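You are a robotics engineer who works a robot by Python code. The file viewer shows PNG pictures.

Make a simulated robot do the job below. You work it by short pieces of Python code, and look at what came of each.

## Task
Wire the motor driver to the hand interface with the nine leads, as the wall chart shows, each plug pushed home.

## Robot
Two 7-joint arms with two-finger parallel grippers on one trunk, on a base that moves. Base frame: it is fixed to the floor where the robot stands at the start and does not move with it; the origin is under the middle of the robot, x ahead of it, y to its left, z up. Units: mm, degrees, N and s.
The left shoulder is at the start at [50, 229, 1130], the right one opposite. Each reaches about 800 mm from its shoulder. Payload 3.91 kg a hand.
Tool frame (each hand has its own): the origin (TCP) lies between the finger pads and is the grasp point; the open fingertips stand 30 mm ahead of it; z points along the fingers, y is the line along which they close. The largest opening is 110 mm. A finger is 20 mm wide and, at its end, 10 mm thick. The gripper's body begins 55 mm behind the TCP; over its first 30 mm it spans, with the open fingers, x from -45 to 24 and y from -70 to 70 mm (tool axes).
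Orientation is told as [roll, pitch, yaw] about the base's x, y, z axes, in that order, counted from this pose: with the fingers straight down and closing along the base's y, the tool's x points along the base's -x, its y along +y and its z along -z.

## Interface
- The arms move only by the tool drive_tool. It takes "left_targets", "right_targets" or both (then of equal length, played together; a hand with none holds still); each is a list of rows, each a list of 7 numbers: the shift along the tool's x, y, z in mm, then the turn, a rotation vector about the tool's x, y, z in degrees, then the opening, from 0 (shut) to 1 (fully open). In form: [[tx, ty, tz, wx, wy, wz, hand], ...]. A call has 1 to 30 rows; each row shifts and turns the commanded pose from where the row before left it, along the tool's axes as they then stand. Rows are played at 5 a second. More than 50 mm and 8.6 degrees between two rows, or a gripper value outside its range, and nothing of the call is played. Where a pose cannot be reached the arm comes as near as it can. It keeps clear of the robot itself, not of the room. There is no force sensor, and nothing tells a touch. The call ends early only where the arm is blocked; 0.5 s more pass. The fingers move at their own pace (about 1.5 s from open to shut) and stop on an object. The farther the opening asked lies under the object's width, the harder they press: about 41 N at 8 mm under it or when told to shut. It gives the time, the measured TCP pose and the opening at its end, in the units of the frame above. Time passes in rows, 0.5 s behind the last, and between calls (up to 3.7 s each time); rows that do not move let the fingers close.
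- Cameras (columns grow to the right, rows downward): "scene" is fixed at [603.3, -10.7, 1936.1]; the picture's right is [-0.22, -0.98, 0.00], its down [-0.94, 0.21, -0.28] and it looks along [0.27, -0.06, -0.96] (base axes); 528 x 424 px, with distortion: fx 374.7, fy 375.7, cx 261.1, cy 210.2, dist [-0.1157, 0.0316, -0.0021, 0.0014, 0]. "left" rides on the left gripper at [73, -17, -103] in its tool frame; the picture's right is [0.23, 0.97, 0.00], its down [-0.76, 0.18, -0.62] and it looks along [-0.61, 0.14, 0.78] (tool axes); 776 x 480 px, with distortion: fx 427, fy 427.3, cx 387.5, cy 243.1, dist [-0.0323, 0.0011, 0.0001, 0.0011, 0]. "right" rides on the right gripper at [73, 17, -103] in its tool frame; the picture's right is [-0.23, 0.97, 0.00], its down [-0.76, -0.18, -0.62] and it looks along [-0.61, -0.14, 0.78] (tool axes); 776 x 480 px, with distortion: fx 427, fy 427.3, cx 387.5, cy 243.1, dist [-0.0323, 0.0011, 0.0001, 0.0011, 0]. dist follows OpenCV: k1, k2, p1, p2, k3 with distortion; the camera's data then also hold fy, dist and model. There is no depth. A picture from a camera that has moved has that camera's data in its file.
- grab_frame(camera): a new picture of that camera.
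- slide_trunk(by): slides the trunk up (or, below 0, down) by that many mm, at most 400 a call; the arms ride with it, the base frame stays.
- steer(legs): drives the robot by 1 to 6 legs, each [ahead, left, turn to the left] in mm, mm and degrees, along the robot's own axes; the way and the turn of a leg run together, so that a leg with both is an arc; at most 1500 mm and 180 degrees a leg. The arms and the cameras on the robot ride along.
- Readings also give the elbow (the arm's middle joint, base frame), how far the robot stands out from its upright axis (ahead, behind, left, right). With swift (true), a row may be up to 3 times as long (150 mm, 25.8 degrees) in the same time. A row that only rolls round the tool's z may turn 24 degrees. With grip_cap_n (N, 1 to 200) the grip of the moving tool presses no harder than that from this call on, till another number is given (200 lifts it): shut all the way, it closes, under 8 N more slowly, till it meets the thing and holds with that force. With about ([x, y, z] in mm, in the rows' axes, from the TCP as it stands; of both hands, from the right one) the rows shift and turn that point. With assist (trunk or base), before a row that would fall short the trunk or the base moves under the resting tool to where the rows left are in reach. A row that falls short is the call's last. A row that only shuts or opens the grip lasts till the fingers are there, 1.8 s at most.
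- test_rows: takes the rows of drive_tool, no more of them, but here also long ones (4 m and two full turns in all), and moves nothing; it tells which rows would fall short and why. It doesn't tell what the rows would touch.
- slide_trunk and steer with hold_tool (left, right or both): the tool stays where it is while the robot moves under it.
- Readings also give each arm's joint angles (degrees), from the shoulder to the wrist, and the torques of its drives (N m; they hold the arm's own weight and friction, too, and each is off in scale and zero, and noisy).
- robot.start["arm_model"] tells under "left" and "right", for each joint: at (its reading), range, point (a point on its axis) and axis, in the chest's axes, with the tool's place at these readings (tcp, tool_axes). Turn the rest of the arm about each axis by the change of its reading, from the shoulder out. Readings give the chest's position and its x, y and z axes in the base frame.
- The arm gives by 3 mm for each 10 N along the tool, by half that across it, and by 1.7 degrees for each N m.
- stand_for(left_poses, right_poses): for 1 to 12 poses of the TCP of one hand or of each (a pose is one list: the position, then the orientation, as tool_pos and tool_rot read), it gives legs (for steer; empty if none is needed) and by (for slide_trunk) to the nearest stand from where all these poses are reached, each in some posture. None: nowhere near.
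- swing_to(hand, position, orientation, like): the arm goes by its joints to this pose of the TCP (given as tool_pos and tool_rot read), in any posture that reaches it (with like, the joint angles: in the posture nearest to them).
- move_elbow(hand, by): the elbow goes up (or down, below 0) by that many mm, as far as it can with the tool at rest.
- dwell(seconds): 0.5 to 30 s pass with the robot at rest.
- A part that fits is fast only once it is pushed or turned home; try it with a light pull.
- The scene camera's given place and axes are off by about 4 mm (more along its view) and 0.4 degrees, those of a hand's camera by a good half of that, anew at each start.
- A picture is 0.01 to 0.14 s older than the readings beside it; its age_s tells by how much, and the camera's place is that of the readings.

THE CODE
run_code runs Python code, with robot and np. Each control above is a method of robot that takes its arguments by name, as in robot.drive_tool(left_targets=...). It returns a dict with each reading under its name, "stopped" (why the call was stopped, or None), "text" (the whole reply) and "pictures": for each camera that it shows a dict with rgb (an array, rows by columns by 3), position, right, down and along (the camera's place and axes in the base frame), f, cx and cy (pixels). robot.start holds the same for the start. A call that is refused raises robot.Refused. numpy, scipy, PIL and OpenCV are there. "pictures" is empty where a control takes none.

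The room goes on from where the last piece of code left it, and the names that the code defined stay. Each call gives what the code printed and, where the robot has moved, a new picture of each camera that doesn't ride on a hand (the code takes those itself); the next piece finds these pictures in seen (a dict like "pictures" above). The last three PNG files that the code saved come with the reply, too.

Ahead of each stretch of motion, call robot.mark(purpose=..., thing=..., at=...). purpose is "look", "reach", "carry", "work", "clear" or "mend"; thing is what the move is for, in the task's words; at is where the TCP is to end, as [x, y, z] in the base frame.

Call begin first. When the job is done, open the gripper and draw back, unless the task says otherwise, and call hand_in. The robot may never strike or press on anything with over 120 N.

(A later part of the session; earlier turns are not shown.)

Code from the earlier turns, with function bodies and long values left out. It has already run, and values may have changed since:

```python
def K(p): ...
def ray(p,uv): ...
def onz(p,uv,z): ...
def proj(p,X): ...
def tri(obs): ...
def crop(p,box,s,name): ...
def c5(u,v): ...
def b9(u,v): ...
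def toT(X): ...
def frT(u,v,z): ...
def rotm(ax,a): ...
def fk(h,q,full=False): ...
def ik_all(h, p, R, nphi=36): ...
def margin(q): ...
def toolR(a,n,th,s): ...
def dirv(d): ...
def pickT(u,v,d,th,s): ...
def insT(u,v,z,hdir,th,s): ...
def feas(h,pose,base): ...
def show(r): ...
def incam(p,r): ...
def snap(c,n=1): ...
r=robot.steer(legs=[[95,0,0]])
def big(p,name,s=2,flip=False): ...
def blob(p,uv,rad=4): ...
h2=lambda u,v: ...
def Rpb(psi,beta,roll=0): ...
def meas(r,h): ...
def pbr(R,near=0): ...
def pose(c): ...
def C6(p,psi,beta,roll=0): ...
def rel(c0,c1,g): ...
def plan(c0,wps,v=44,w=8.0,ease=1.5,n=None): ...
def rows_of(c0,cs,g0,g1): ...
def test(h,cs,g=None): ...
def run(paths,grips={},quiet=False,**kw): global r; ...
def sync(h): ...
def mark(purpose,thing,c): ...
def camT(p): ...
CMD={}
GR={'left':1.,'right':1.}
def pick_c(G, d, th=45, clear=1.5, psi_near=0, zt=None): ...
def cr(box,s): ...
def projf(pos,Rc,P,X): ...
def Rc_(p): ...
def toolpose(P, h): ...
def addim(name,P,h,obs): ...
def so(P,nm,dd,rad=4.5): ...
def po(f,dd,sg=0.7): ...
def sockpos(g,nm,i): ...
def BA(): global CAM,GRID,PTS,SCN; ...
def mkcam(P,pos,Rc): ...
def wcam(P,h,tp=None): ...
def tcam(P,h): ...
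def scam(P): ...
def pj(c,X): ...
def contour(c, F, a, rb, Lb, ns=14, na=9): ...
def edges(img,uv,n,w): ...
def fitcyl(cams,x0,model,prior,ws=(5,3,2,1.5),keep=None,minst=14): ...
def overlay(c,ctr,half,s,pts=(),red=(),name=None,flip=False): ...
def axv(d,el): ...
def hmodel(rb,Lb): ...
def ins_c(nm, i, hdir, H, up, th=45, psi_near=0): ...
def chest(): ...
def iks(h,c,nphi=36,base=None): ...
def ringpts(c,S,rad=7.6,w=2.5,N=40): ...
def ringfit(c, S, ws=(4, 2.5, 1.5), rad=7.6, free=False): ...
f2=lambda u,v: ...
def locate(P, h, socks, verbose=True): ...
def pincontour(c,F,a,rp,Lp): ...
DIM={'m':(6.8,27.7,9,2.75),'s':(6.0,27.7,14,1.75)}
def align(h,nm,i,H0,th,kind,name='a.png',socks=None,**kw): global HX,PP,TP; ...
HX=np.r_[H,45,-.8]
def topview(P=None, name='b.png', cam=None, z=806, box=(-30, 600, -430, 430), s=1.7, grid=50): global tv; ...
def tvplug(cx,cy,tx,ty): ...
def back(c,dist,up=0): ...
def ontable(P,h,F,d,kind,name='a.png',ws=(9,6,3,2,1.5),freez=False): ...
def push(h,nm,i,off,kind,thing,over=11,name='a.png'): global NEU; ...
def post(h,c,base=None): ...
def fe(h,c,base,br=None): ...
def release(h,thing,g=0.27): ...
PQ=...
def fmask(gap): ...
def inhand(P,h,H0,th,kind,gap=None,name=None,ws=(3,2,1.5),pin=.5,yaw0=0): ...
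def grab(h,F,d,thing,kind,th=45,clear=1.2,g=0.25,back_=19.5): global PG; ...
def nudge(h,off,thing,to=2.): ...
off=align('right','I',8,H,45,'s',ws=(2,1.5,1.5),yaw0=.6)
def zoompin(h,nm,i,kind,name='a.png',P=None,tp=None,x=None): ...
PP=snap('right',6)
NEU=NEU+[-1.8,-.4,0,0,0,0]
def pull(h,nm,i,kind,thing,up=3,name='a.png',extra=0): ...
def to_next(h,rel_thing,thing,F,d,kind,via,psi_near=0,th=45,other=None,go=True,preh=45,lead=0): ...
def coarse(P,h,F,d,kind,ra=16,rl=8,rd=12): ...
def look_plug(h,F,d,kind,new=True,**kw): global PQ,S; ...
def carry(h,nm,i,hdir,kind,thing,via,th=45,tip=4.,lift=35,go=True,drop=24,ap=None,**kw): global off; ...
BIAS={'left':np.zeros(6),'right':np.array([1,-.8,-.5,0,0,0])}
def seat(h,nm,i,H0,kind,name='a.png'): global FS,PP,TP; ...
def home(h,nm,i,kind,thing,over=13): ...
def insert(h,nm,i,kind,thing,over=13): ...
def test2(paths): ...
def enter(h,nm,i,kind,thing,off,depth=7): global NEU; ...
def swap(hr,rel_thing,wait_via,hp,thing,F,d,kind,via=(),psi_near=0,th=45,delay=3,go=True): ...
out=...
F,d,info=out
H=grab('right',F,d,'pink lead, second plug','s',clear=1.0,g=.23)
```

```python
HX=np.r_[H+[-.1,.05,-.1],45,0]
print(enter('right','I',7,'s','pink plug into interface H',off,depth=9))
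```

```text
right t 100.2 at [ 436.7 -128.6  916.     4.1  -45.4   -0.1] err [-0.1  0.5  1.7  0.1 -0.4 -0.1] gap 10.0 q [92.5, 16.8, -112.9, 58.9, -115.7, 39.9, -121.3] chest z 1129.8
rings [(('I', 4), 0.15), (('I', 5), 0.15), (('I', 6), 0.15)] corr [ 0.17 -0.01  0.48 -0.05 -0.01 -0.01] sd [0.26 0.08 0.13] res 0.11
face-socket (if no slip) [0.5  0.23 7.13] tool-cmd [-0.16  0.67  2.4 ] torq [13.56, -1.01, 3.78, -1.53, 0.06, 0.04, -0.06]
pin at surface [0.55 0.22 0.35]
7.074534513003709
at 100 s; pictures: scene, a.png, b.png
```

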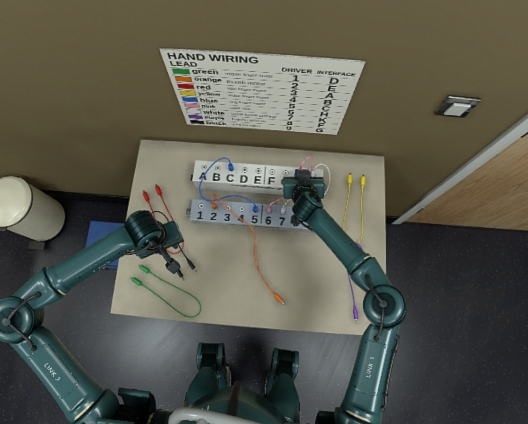

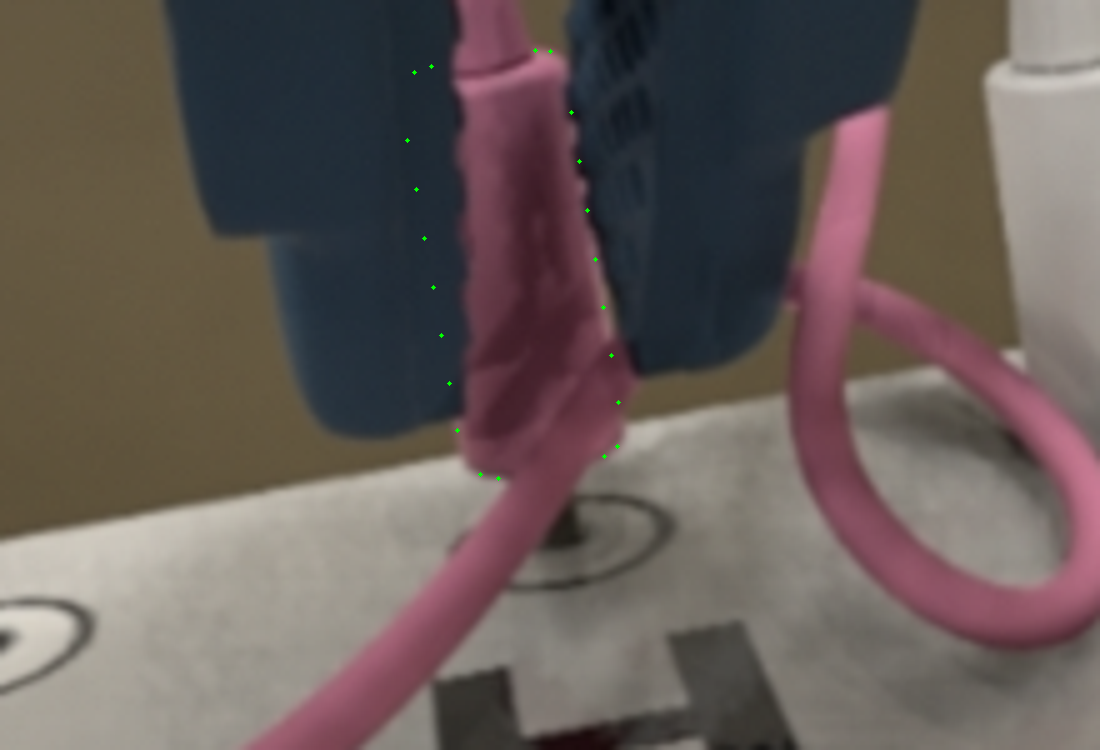

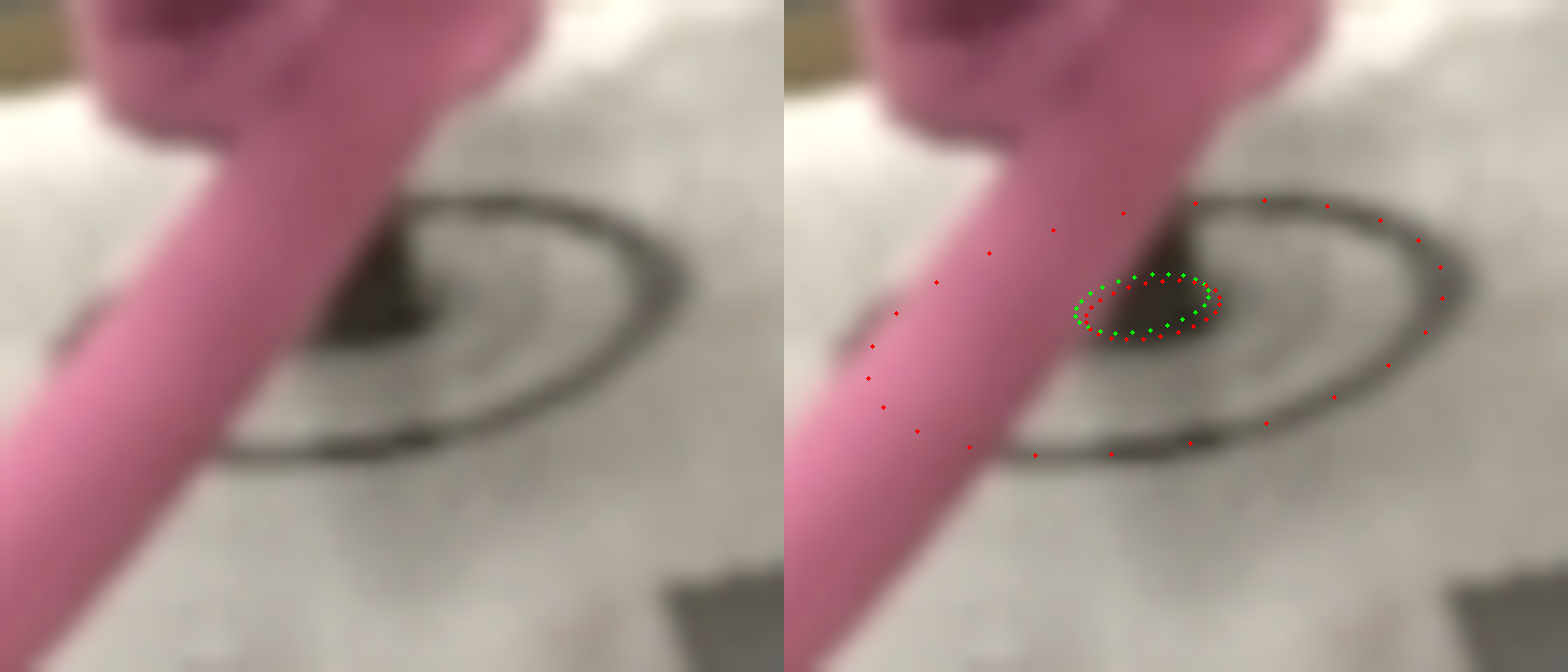

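```python
home('right','I',7,'s','pink plug into interface H')
if FS[2]<.7: pull('right','I',7,'s','pink plug in interface H',name='c.png');topview(snap('scene',3))
```

```text
right t 101.5 at [ 436.8 -130.3  908.2    3.9  -46.3   -0. ] err [ 0.1 -1.2 12.1 -0.1 -1.3 -0. ] gap 10.0 q [91.3, 16.5, -113.2, 58.2, -117.6, 38.7, -119.7] chest z 1130.2
rings [(('I', 4), 0.17), (('I', 5), 0.15), (('I', 6), 0.15)] corr [-0.57  0.83  0.47 -0.04  0.    0.05] sd [0.28 0.08 0.13] res 0.08
face-socket (if no slip) [ 0.74  0.25 -0.16] tool-cmd [-0.46  0.61 12.92] torq [5.3, -1.33, 0.15, -0.14, 0.75, 0.53, 0.01]
right t 102.2 at [ 437.5 -129.1  908.7    3.9  -45.    -0.2] err [ 0.7 -0.1 -3.4 -0.1 -0.  -0.2] gap 10.0 q [91.8, 16.4, -112.9, 58.1, -115.6, 39.7, -121.6] chest z 1129.9
rings [(('I', 4), 0.15), (('I', 5), 0.15), (('I', 6), 0.15)] corr [-0.02  0.91  0.9  -0.06 -0.01  0.03] sd [0.26 0.08 0.13] res 0.08
face-socket (if no slip) [0.47 0.19 0.02] tool-cmd [ 0.03  0.74 -2.35] torq [17.92, -1.67, 5.66, -1.86, -0.31, -0.42, -0.03]
at 102 s; pictures: scene, a.png, c.png, b.png
```

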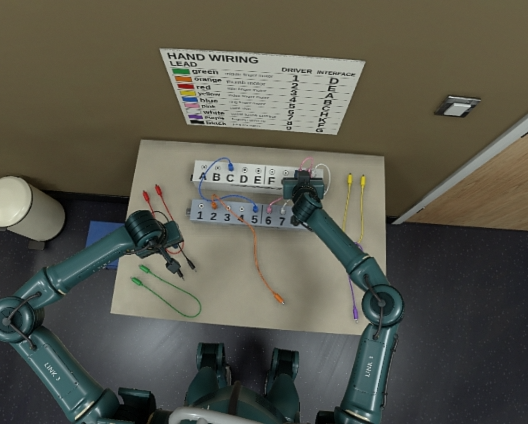

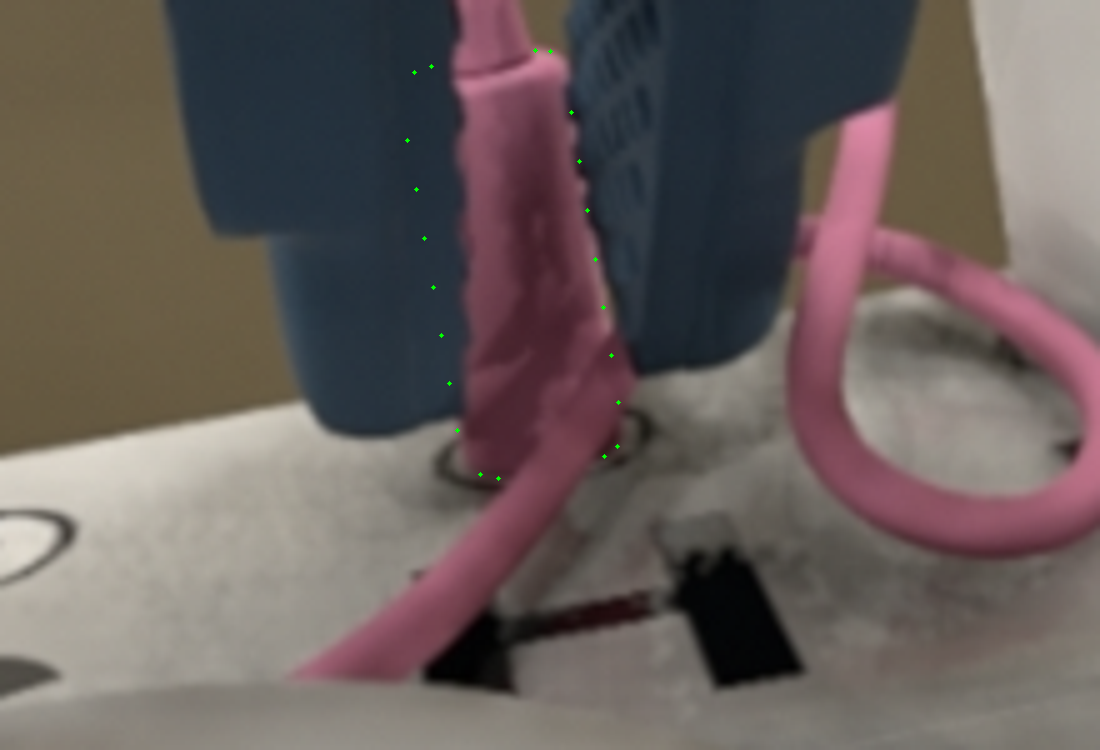

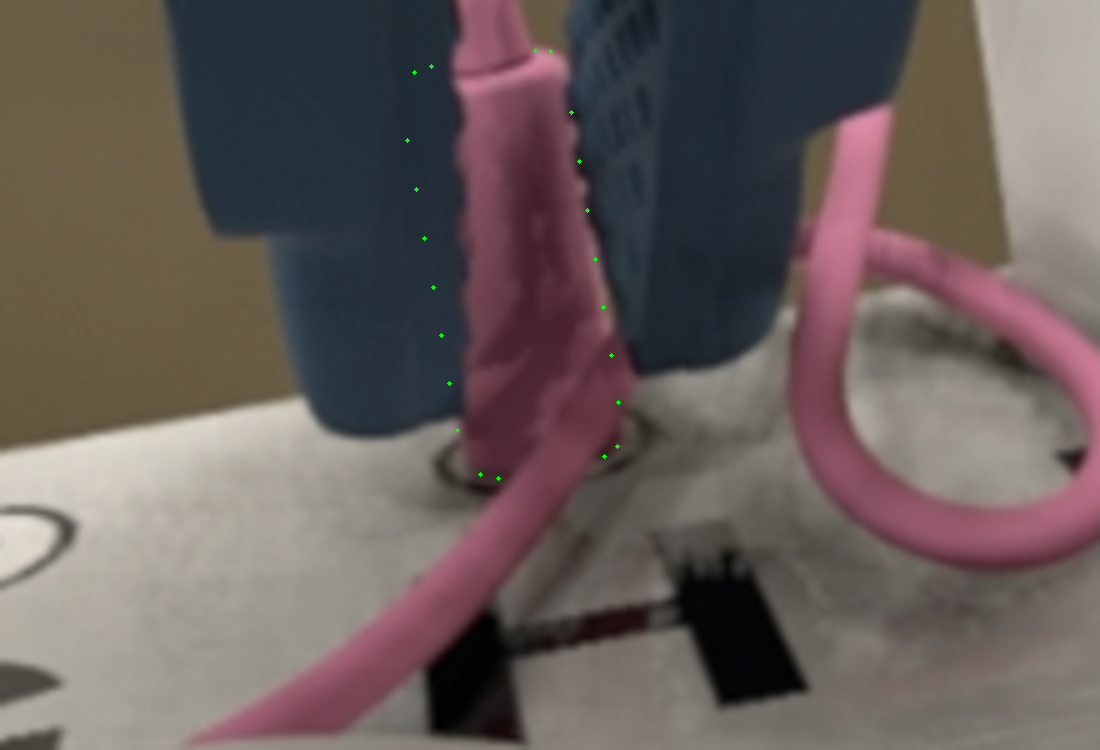

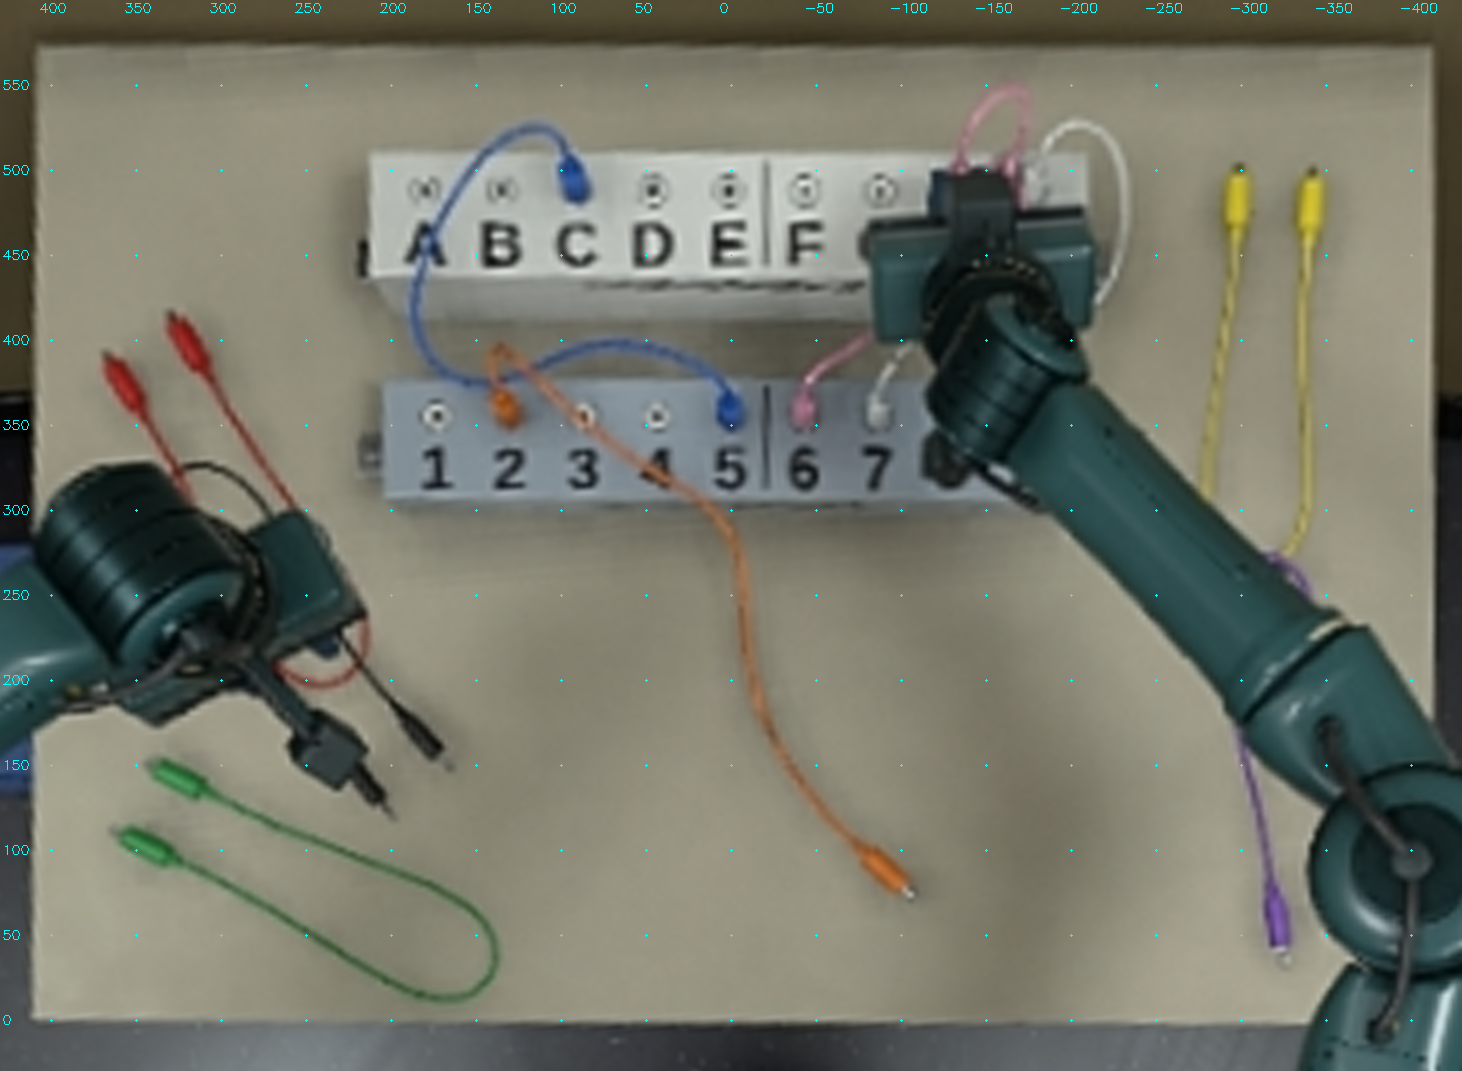

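```python
def release(h,thing,g=0.22):
    mark('clear',thing,back(NEU,45,5));run({h:[NEU,NEU]},{h:[0,g]},quiet=True)
def swap(hr,rel_thing,wait_via,hp,thing,F,d,kind,via=(),psi_near=0,th=45,delay=3,go=True):
    pk=pick_c(F-19.5*dirv(d),d,th=th,psi_near=psi_near);pre=pk+[0,0,45,0,0,0];last=via[-1] if len(via) else CMD[hp]
    ap=pre+np.r_[(last[:2]-pre[:2])*.12,38,(last[3:]-pre[3:])*.14]
    a=plan(NEU,[back(NEU,45,5)]+list(wait_via));b=[CMD[hp]]*delay+list(plan(CMD[hp],list(via)+[ap,pre]))
    ok=test2({hr:a,hp:b}) and test2({hr:a,hp:b+[(pre+pk)/2,pk]})
    if not(ok and go): return
    release(hr,rel_thing);mark('reach',thing,pk);run({hr:a,hp:b},{hr:[GR[hr]]*4+[.27]*(len(a)-4)})
    if not r['stopped']: return look_plug(hp,F,d,kind)
F,d=tvplug(884,872,911,896)
out=swap('right','pink plug in interface H',[C6([320,-190,1005],4,-32),C6([160,-370,1035],4,0)],'left','orange lead, second plug',F,d,'m',delay=4)
```

```text
F [  77.76 -100.46  806.  ] d -131.63353933657024
test both 14 every row is in reach
test both 16 every row is in reach
right t 106.2 at [ 161.2 -369.4 1035.1    3.7   -0.2   -0.2] err [ 1.2  0.6  0.1 -0.3 -0.2 -0.2] gap 30.0 q [122.0, 64.9, -114.3, 98.2, -76.6, 93.0, -153.4] chest z 1131.8
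left t 106.2 at [ 99.9 -76.  873.8  48.6  45.1   0.1] err [-0.2 -0.7 -1.   0.2  0.1  0.1] gap 29.3 q [83.8, 15.1, -104.1, 83.1, -47.5, 58.8, -81.7] chest z 1131.8
on table [  78.96 -101.44 -132.46] {'n': 44, 'med': 0.11, 'out': 0} free z [  78.89 -101.48 -132.47  806.5 ] {'n': 44, 'med': 0.09, 'out': 0}
at 106 s; pictures: scene, b.png, a.png
```

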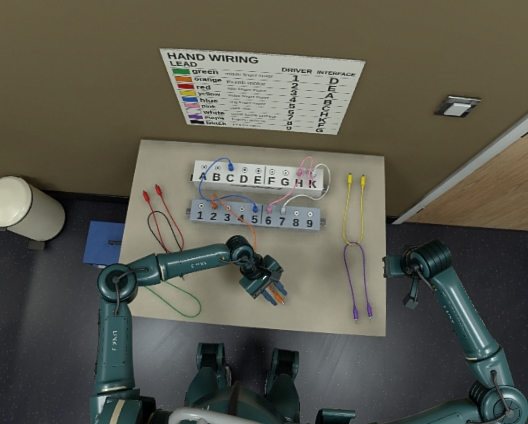

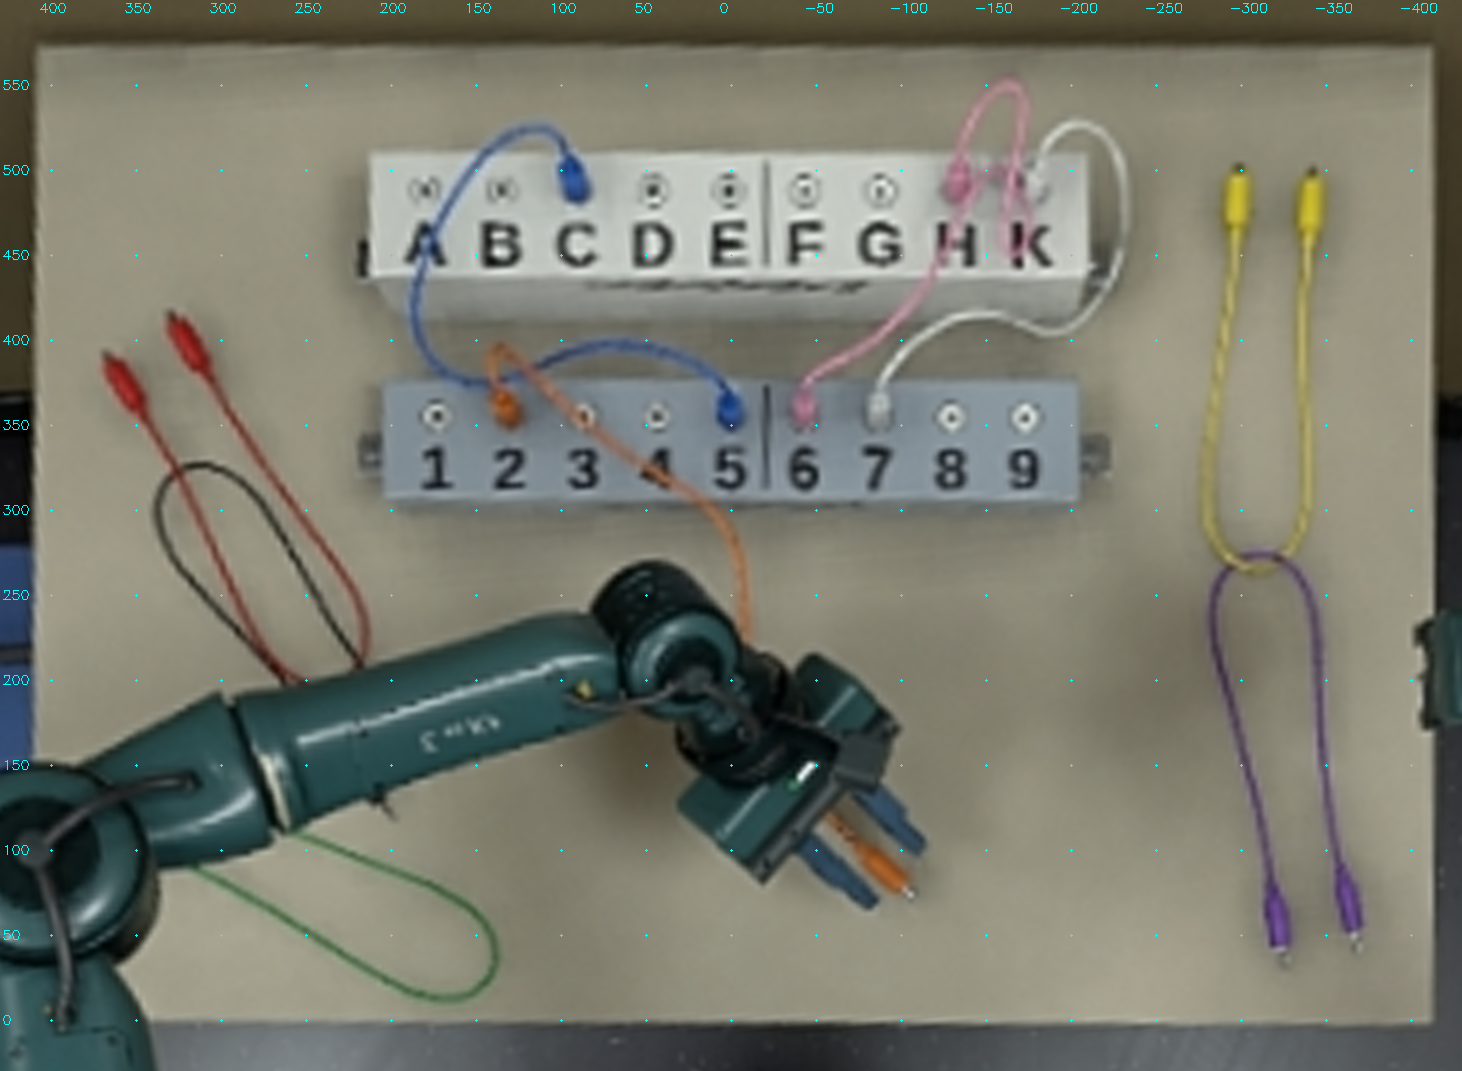

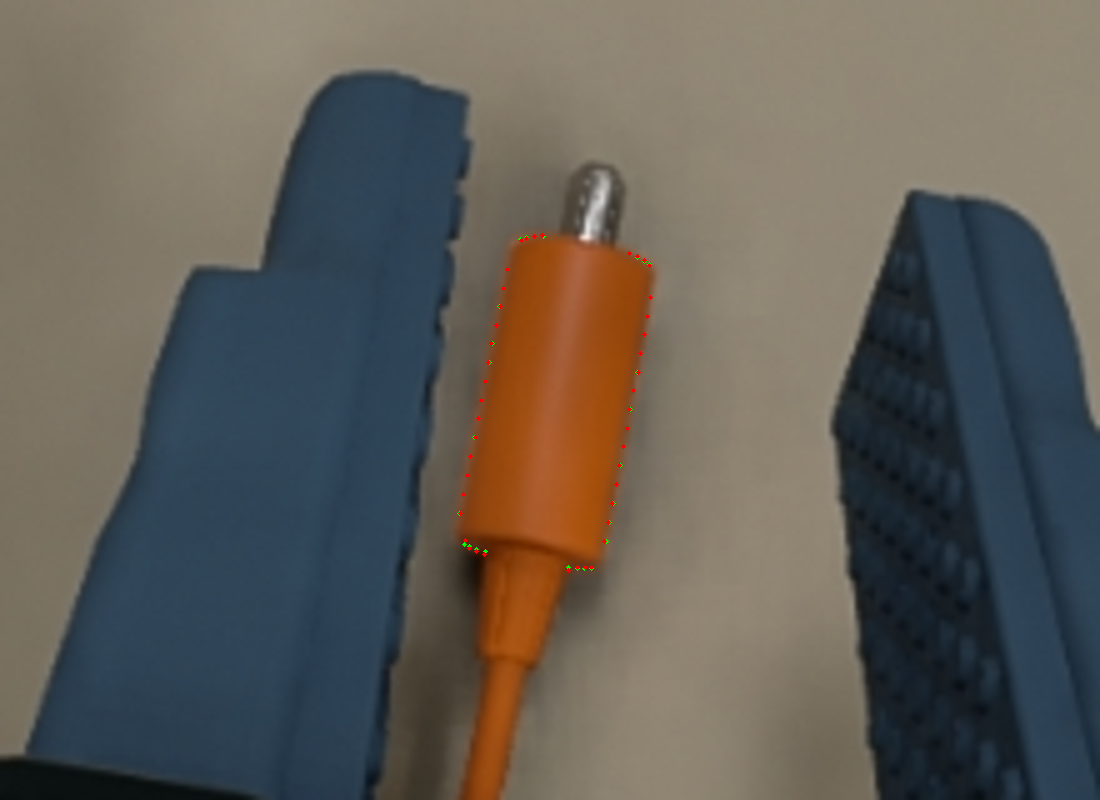

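```python
F,d,info=out
H=grab('left',F,d,'orange lead, second plug','m',clear=1.2)
BIAS['left']=np.array([0,-.2,0.3,0,0,0])
if 11<r['left_finger_gap']<14: carry('left','I',4,168,'m','orange lead to interface E',[C6([205,-55,950],25,5),C6([335,-22,1015],0,-30),C6([432,2,1010],-11,-44)],lift=45);big(PP,'c.png',flip=True)
```

```text
left t 107.9 at [102.6 -76.2 829.2  47.9  45.    0.2] err [ 0.9  0.4 -0.3  0.4  0.   0.2] gap 12.6 q [78.5, 12.8, -105.0, 77.4, -49.2, 58.7, -86.4] chest z 1131.7
H0 [ 8.23  0.   39.49] a,n 33.74266453737313 -22.10490231479504
in hand [ 8.17 -0.05 39.43 45.   -0.14] shift [-0.09 -0.05 -0.14] free depth [-0.3  -0.1  -0.08  0.46] n 27 med 0.15
test left 20 every row is in reach
left t 112.4 at [438.7   3.5 921.2 -12.1 -45.    0.1] err [-0.   0.3 -1.4 -0.1  0.   0.1] gap 12.6 q [93.2, -0.5, -119.5, 44.7, -101.2, 36.2, -129.1] chest z 1132.6
rings [(('I', 1), 0.19), (('I', 3), 0.15), (('I', 4), 0.17), (('I', 5), 0.15), (('I', 6), 0.15)] corr [ 0.14 -0.34  0.43 -0.01 -0.01 -0.08] sd [0.1  0.06 0.05] res 0.06
in hand [ 8.2  -0.11 39.46 45.   -0.25] shift [ 0.04 -0.06 -0.25] free depth [-0.24 -0.15 -0.13  0.64] n 44 med 0.27
tip-socket [-0.09  0.03  2.69] face height 12.19 axis [-0. -0. -1.] tool-cmd [-0.09  0.36 -1.58] [-0.21 -0.04  0.07] torq [19.13, 0.44, 3.9, 1.09, -0.49, -0.12, -0.22]
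at 112 s; pictures: scene, a.png, b.png, c.png
```

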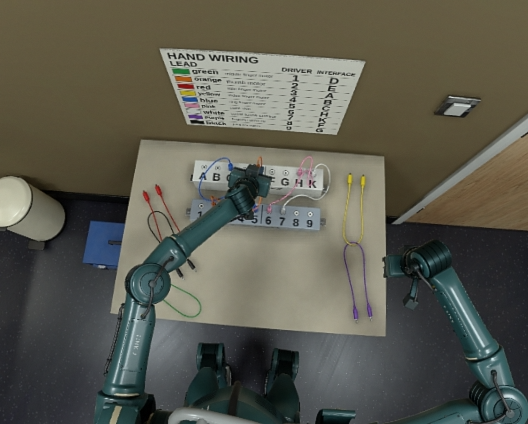

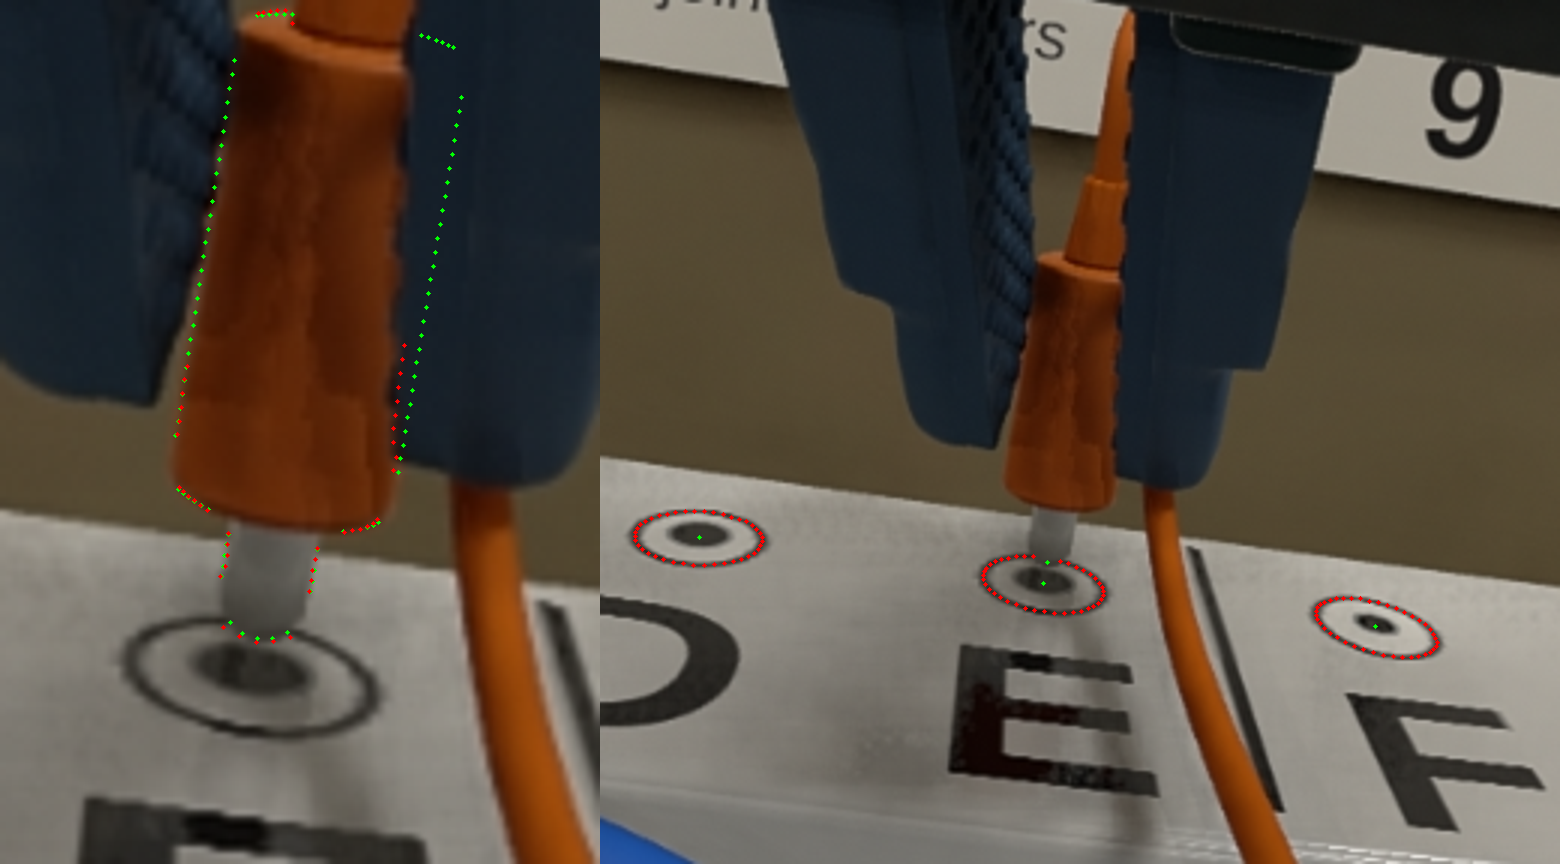

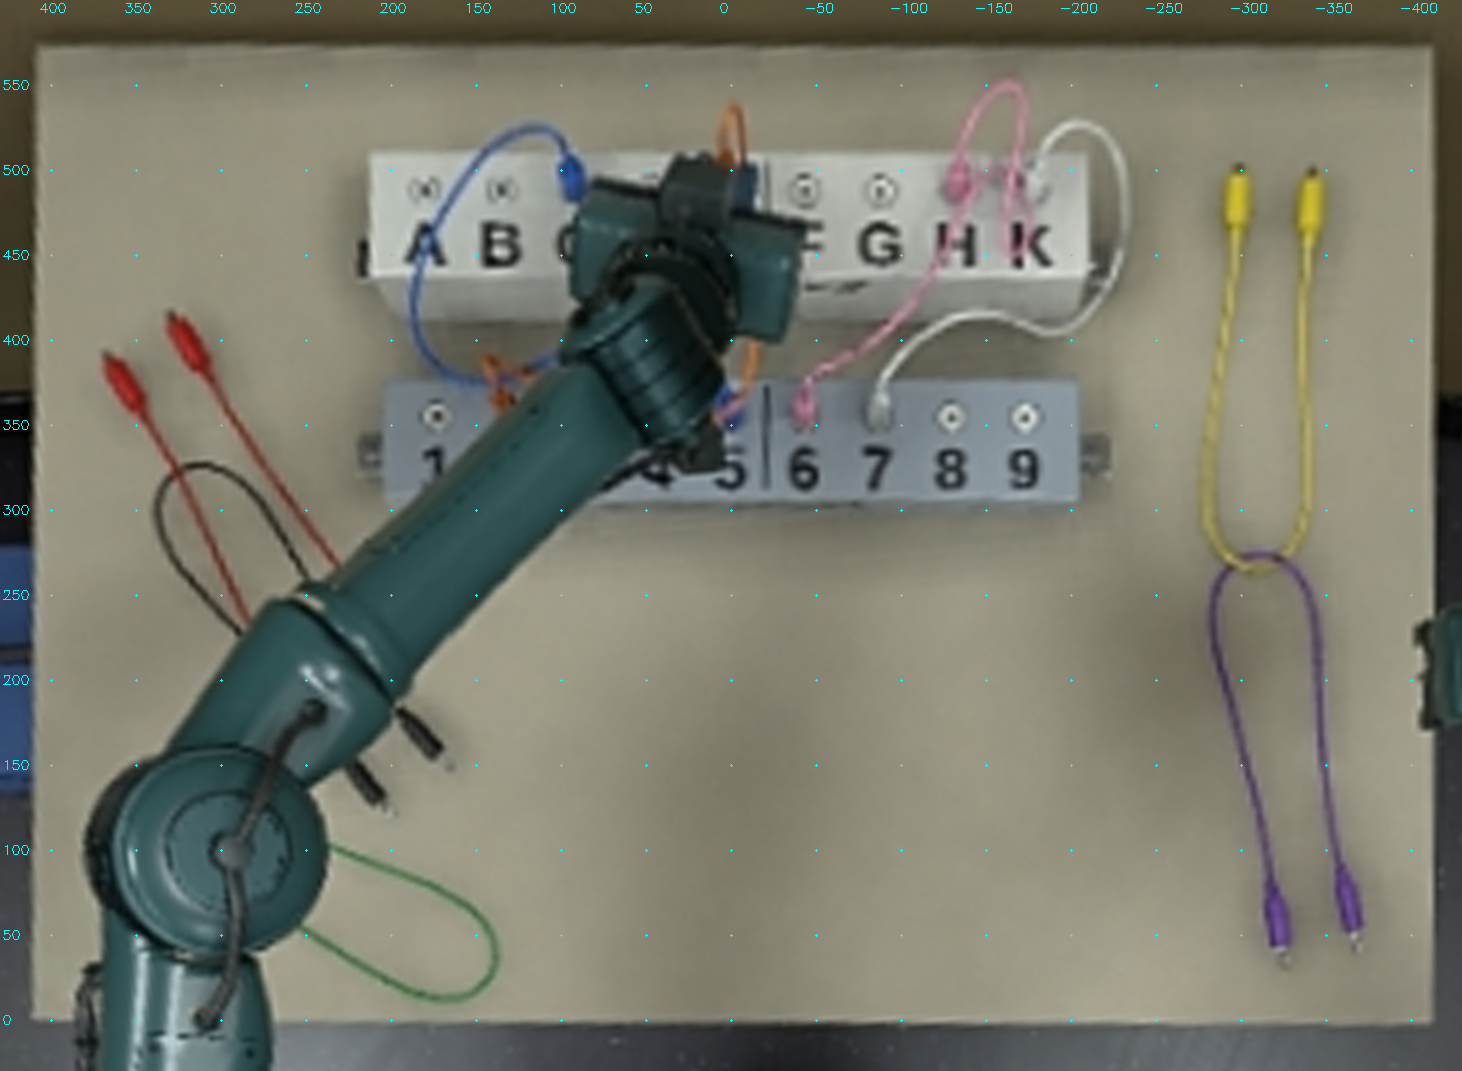

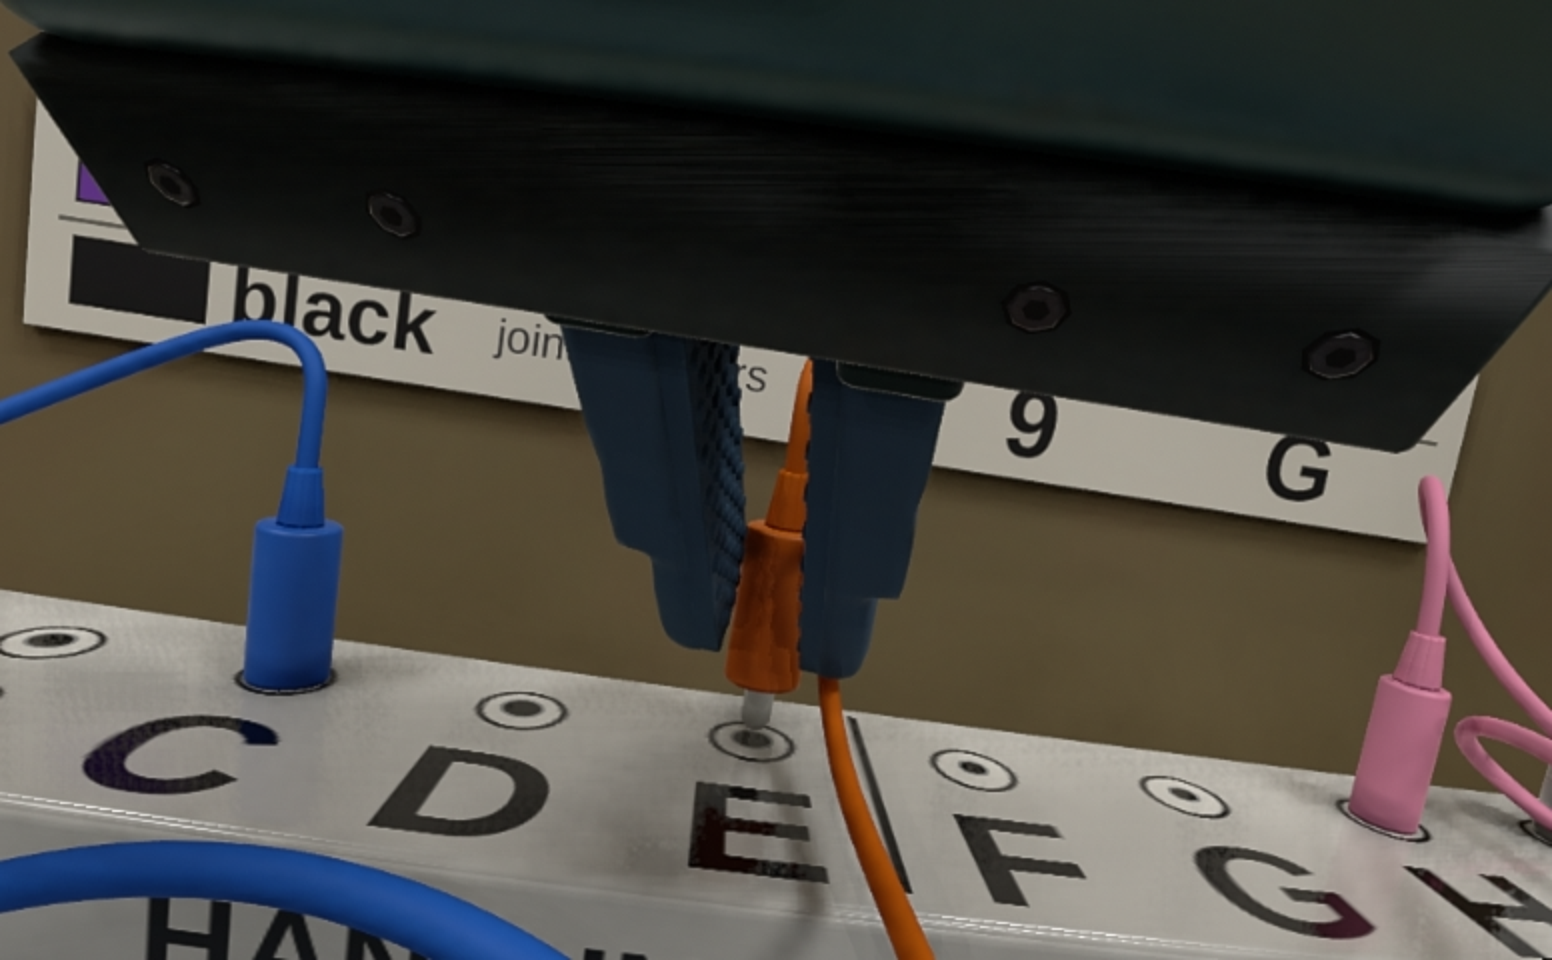

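```python
print(insert('left','I',4,'m','orange plug in interface E'))
```

```text
left t 113.5 at [439.5   3.1 915.8 -12.1 -45.3   0.2] err [ 0.3  0.   2.9 -0.1 -0.3  0.2] gap 12.6 q [92.3, -0.9, -119.8, 43.8, -101.7, 35.5, -128.8] chest z 1133.2
rings [(('I', 1), 0.21), (('I', 3), 0.15), (('I', 5), 0.15), (('I', 6), 0.15)] corr [-0.23  0.42  0.06 -0.05  0.   -0.15] sd [0.09 0.08 0.05] res 0.09
face-socket (if no slip) [ 0.84 -0.08  6.57] tool-cmd [0.22 0.34 2.37] torq [15.83, 0.64, 3.0, 1.61, -0.2, 0.14, -0.27]
pin at surface [ 0.87 -0.11  0.35]
depth 2.9252996210055926
left t 114.6 at [440.1   2.9 907.4 -12.  -45.9  -0. ] err [ 1.  -0.2 10.   0.  -0.9 -0. ] gap 12.5 q [91.3, -1.2, -120.3, 43.1, -102.9, 34.3, -127.7] chest z 1132.0
rings [(('I', 1), 0.21), (('I', 3), 0.15), (('I', 5), 0.15), (('I', 6), 0.15)] corr [-0.01  0.52  0.17  0.02 -0.   -0.14] sd [0.08 0.07 0.05] res 0.07
face-socket (if no slip) [ 0.94 -0.15 -0.28] tool-cmd [-0.03  0.39 10.76] torq [7.93, -0.18, 0.74, 2.89, 0.28, 0.69, -0.26]
left t 115.4 at [439.6   2.9 908.9 -12.1 -44.7   0.2] err [ 0.5 -0.2 -4.5 -0.1  0.3  0.2] gap 12.5 q [91.7, -1.2, -119.5, 42.9, -101.3, 35.7, -129.7] chest z 1130.1
rings [(('I', 1), 0.21), (('I', 3), 0.16), (('I', 5), 0.15), (('I', 6), 0.15)] corr [ 0.69  1.09 -0.14 -0.04 -0.01 -0.12] sd [0.09 0.07 0.05] res 0.08
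face-socket (if no slip) [ 1.   -0.21 -0.19] tool-cmd [ 0.73  0.1  -4.65] torq [22.22, -0.79, 5.59, 0.0, -0.64, -0.73, -0.28]
True
at 115 s; pictures: scene, a.png, c.png, b.png
```

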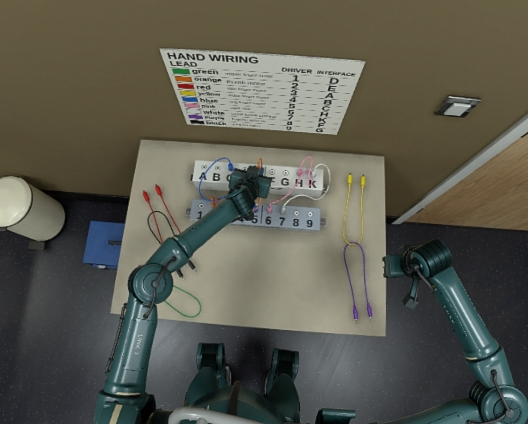

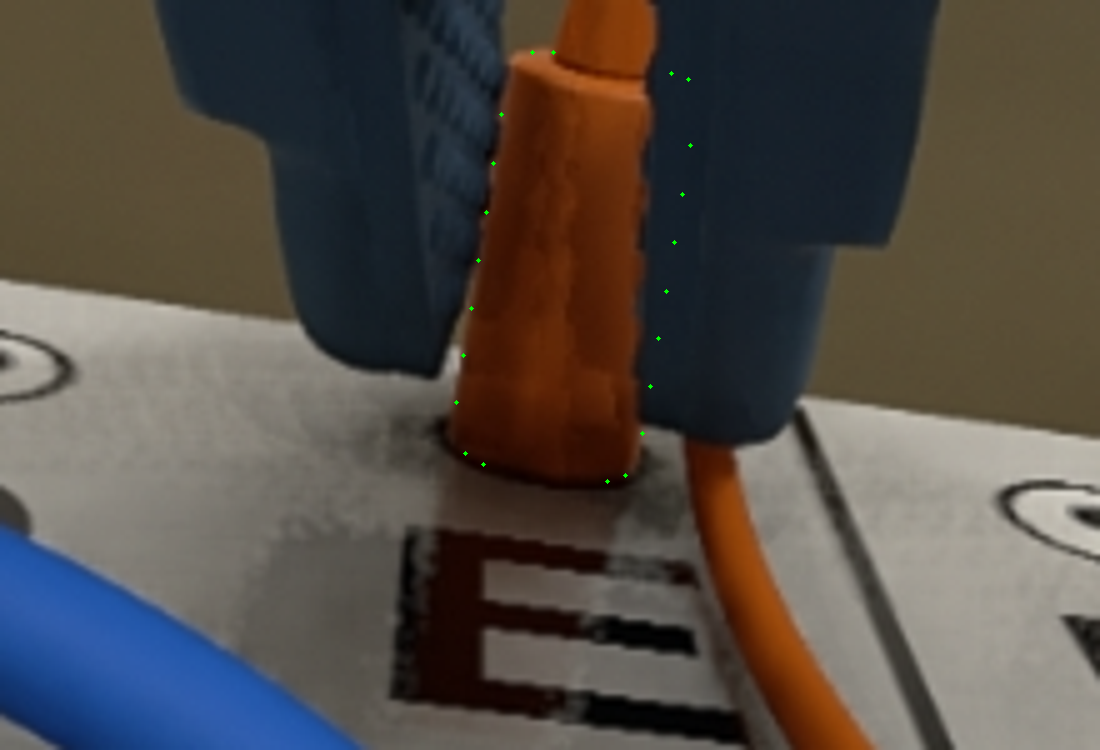

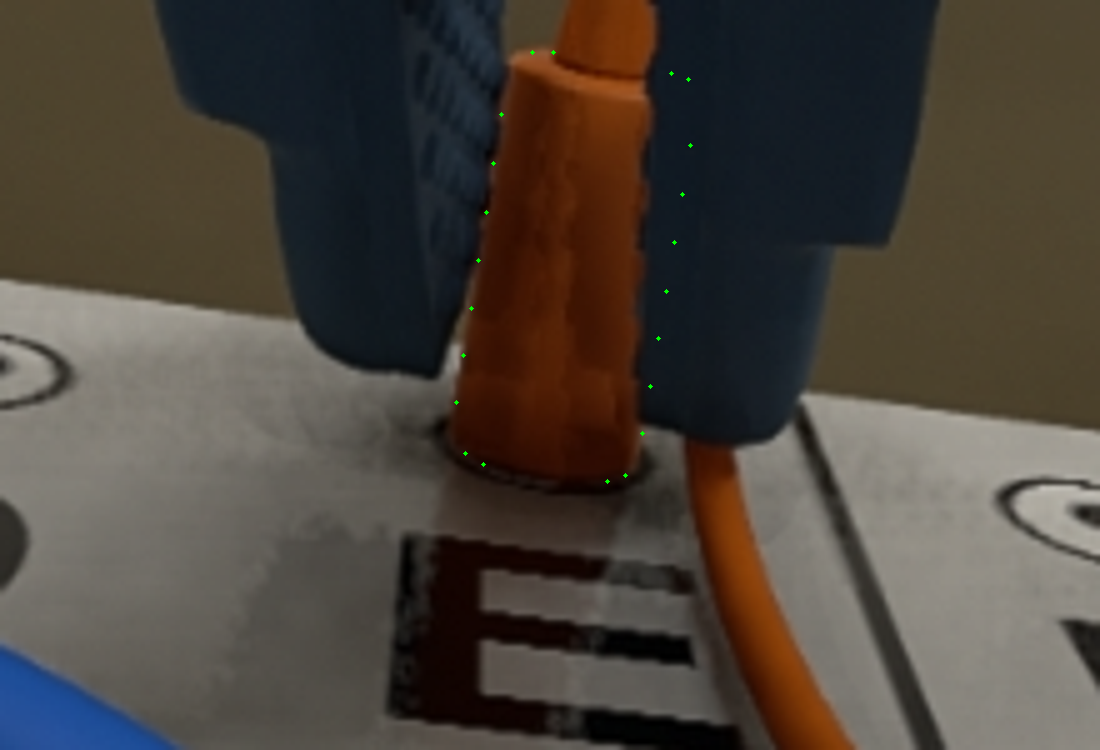

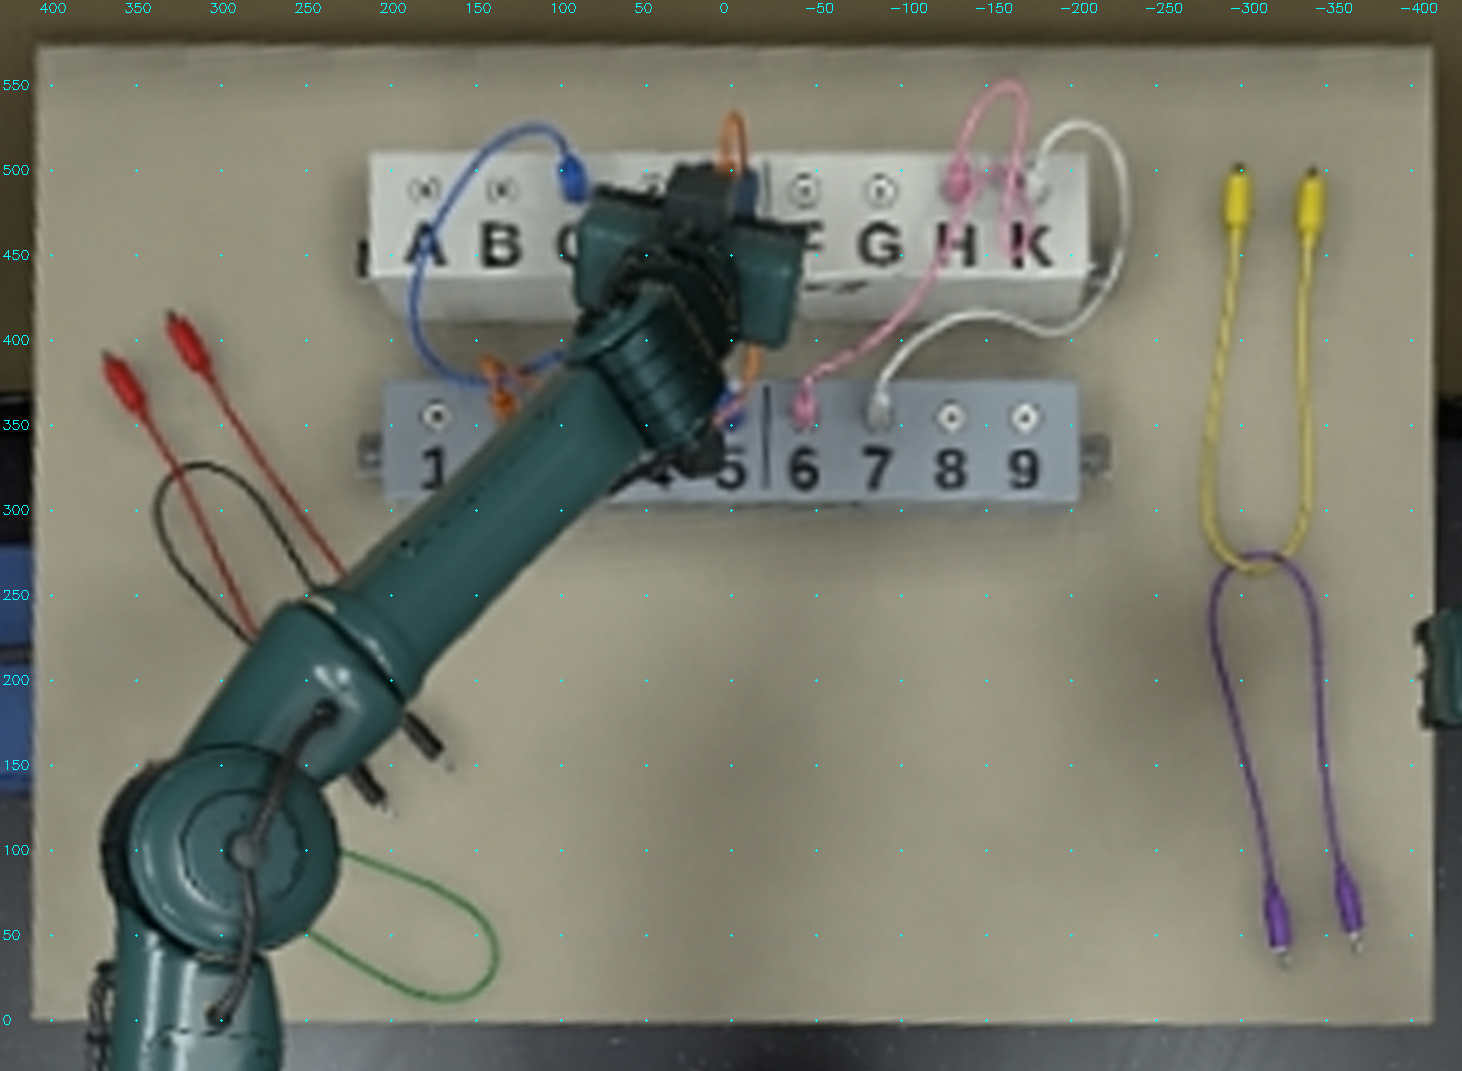

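```python
def to_next(h,rel_thing,thing,F,d,kind,via,psi_near=0,th=45,go=True,preh=45,bk=None):
    pk=pick_c(F-19.5*dirv(d),d,th=th,psi_near=psi_near);pre=pk+[0,0,preh,0,0,0]
    b=back(NEU,45,5) if bk is None else bk;last=via[-1] if via else b
    ap=pre+np.r_[(last[:2]-pre[:2])*.1,32,(last[3:]-pre[3:])*.14]
    cs=plan(NEU,[b]+via+[ap,pre]);t=test(h,[NEU]+list(cs));t2=test(h,[NEU]+list(cs[1::2])+[pre,pk])
    if not go or 'every row' not in t['text'] or 'every row' not in t2['text']: return None
    release(h,rel_thing);mark('reach',thing,pk)
    run({h:cs},{h:[GR[h]]*4+[.27]*(len(cs)-4)})
    if not r['stopped']: return look_plug(h,F,d,kind)
F,d=tvplug(425,738,452,768)
out=to_next('left','orange plug in E','black lead, first plug',F,d,'s',[C6([315,85,990],8,-14)])
```

```text
F [155.48 170.63 806.  ] d -138.01278750418334
test left 17 every row is in reach
test left 11 every row is in reach
left t 119.9 at [178.8 193.9 875.1  42.2  44.9  -0.1] err [-1.6  0.7  0.3  0.2 -0.1 -0.1] gap 29.6 q [90.0, 37.8, -114.4, 68.2, -38.5, 86.5, -118.9] chest z 1129.2
on table [ 156.86  172.11 -138.12] {'n': 44, 'med': 0.08, 'out': 1} free z [ 156.75  172.07 -138.12  805.39] {'n': 44, 'med': 0.05, 'out': 0}
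at 120 s; pictures: scene, b.png, a.png
```

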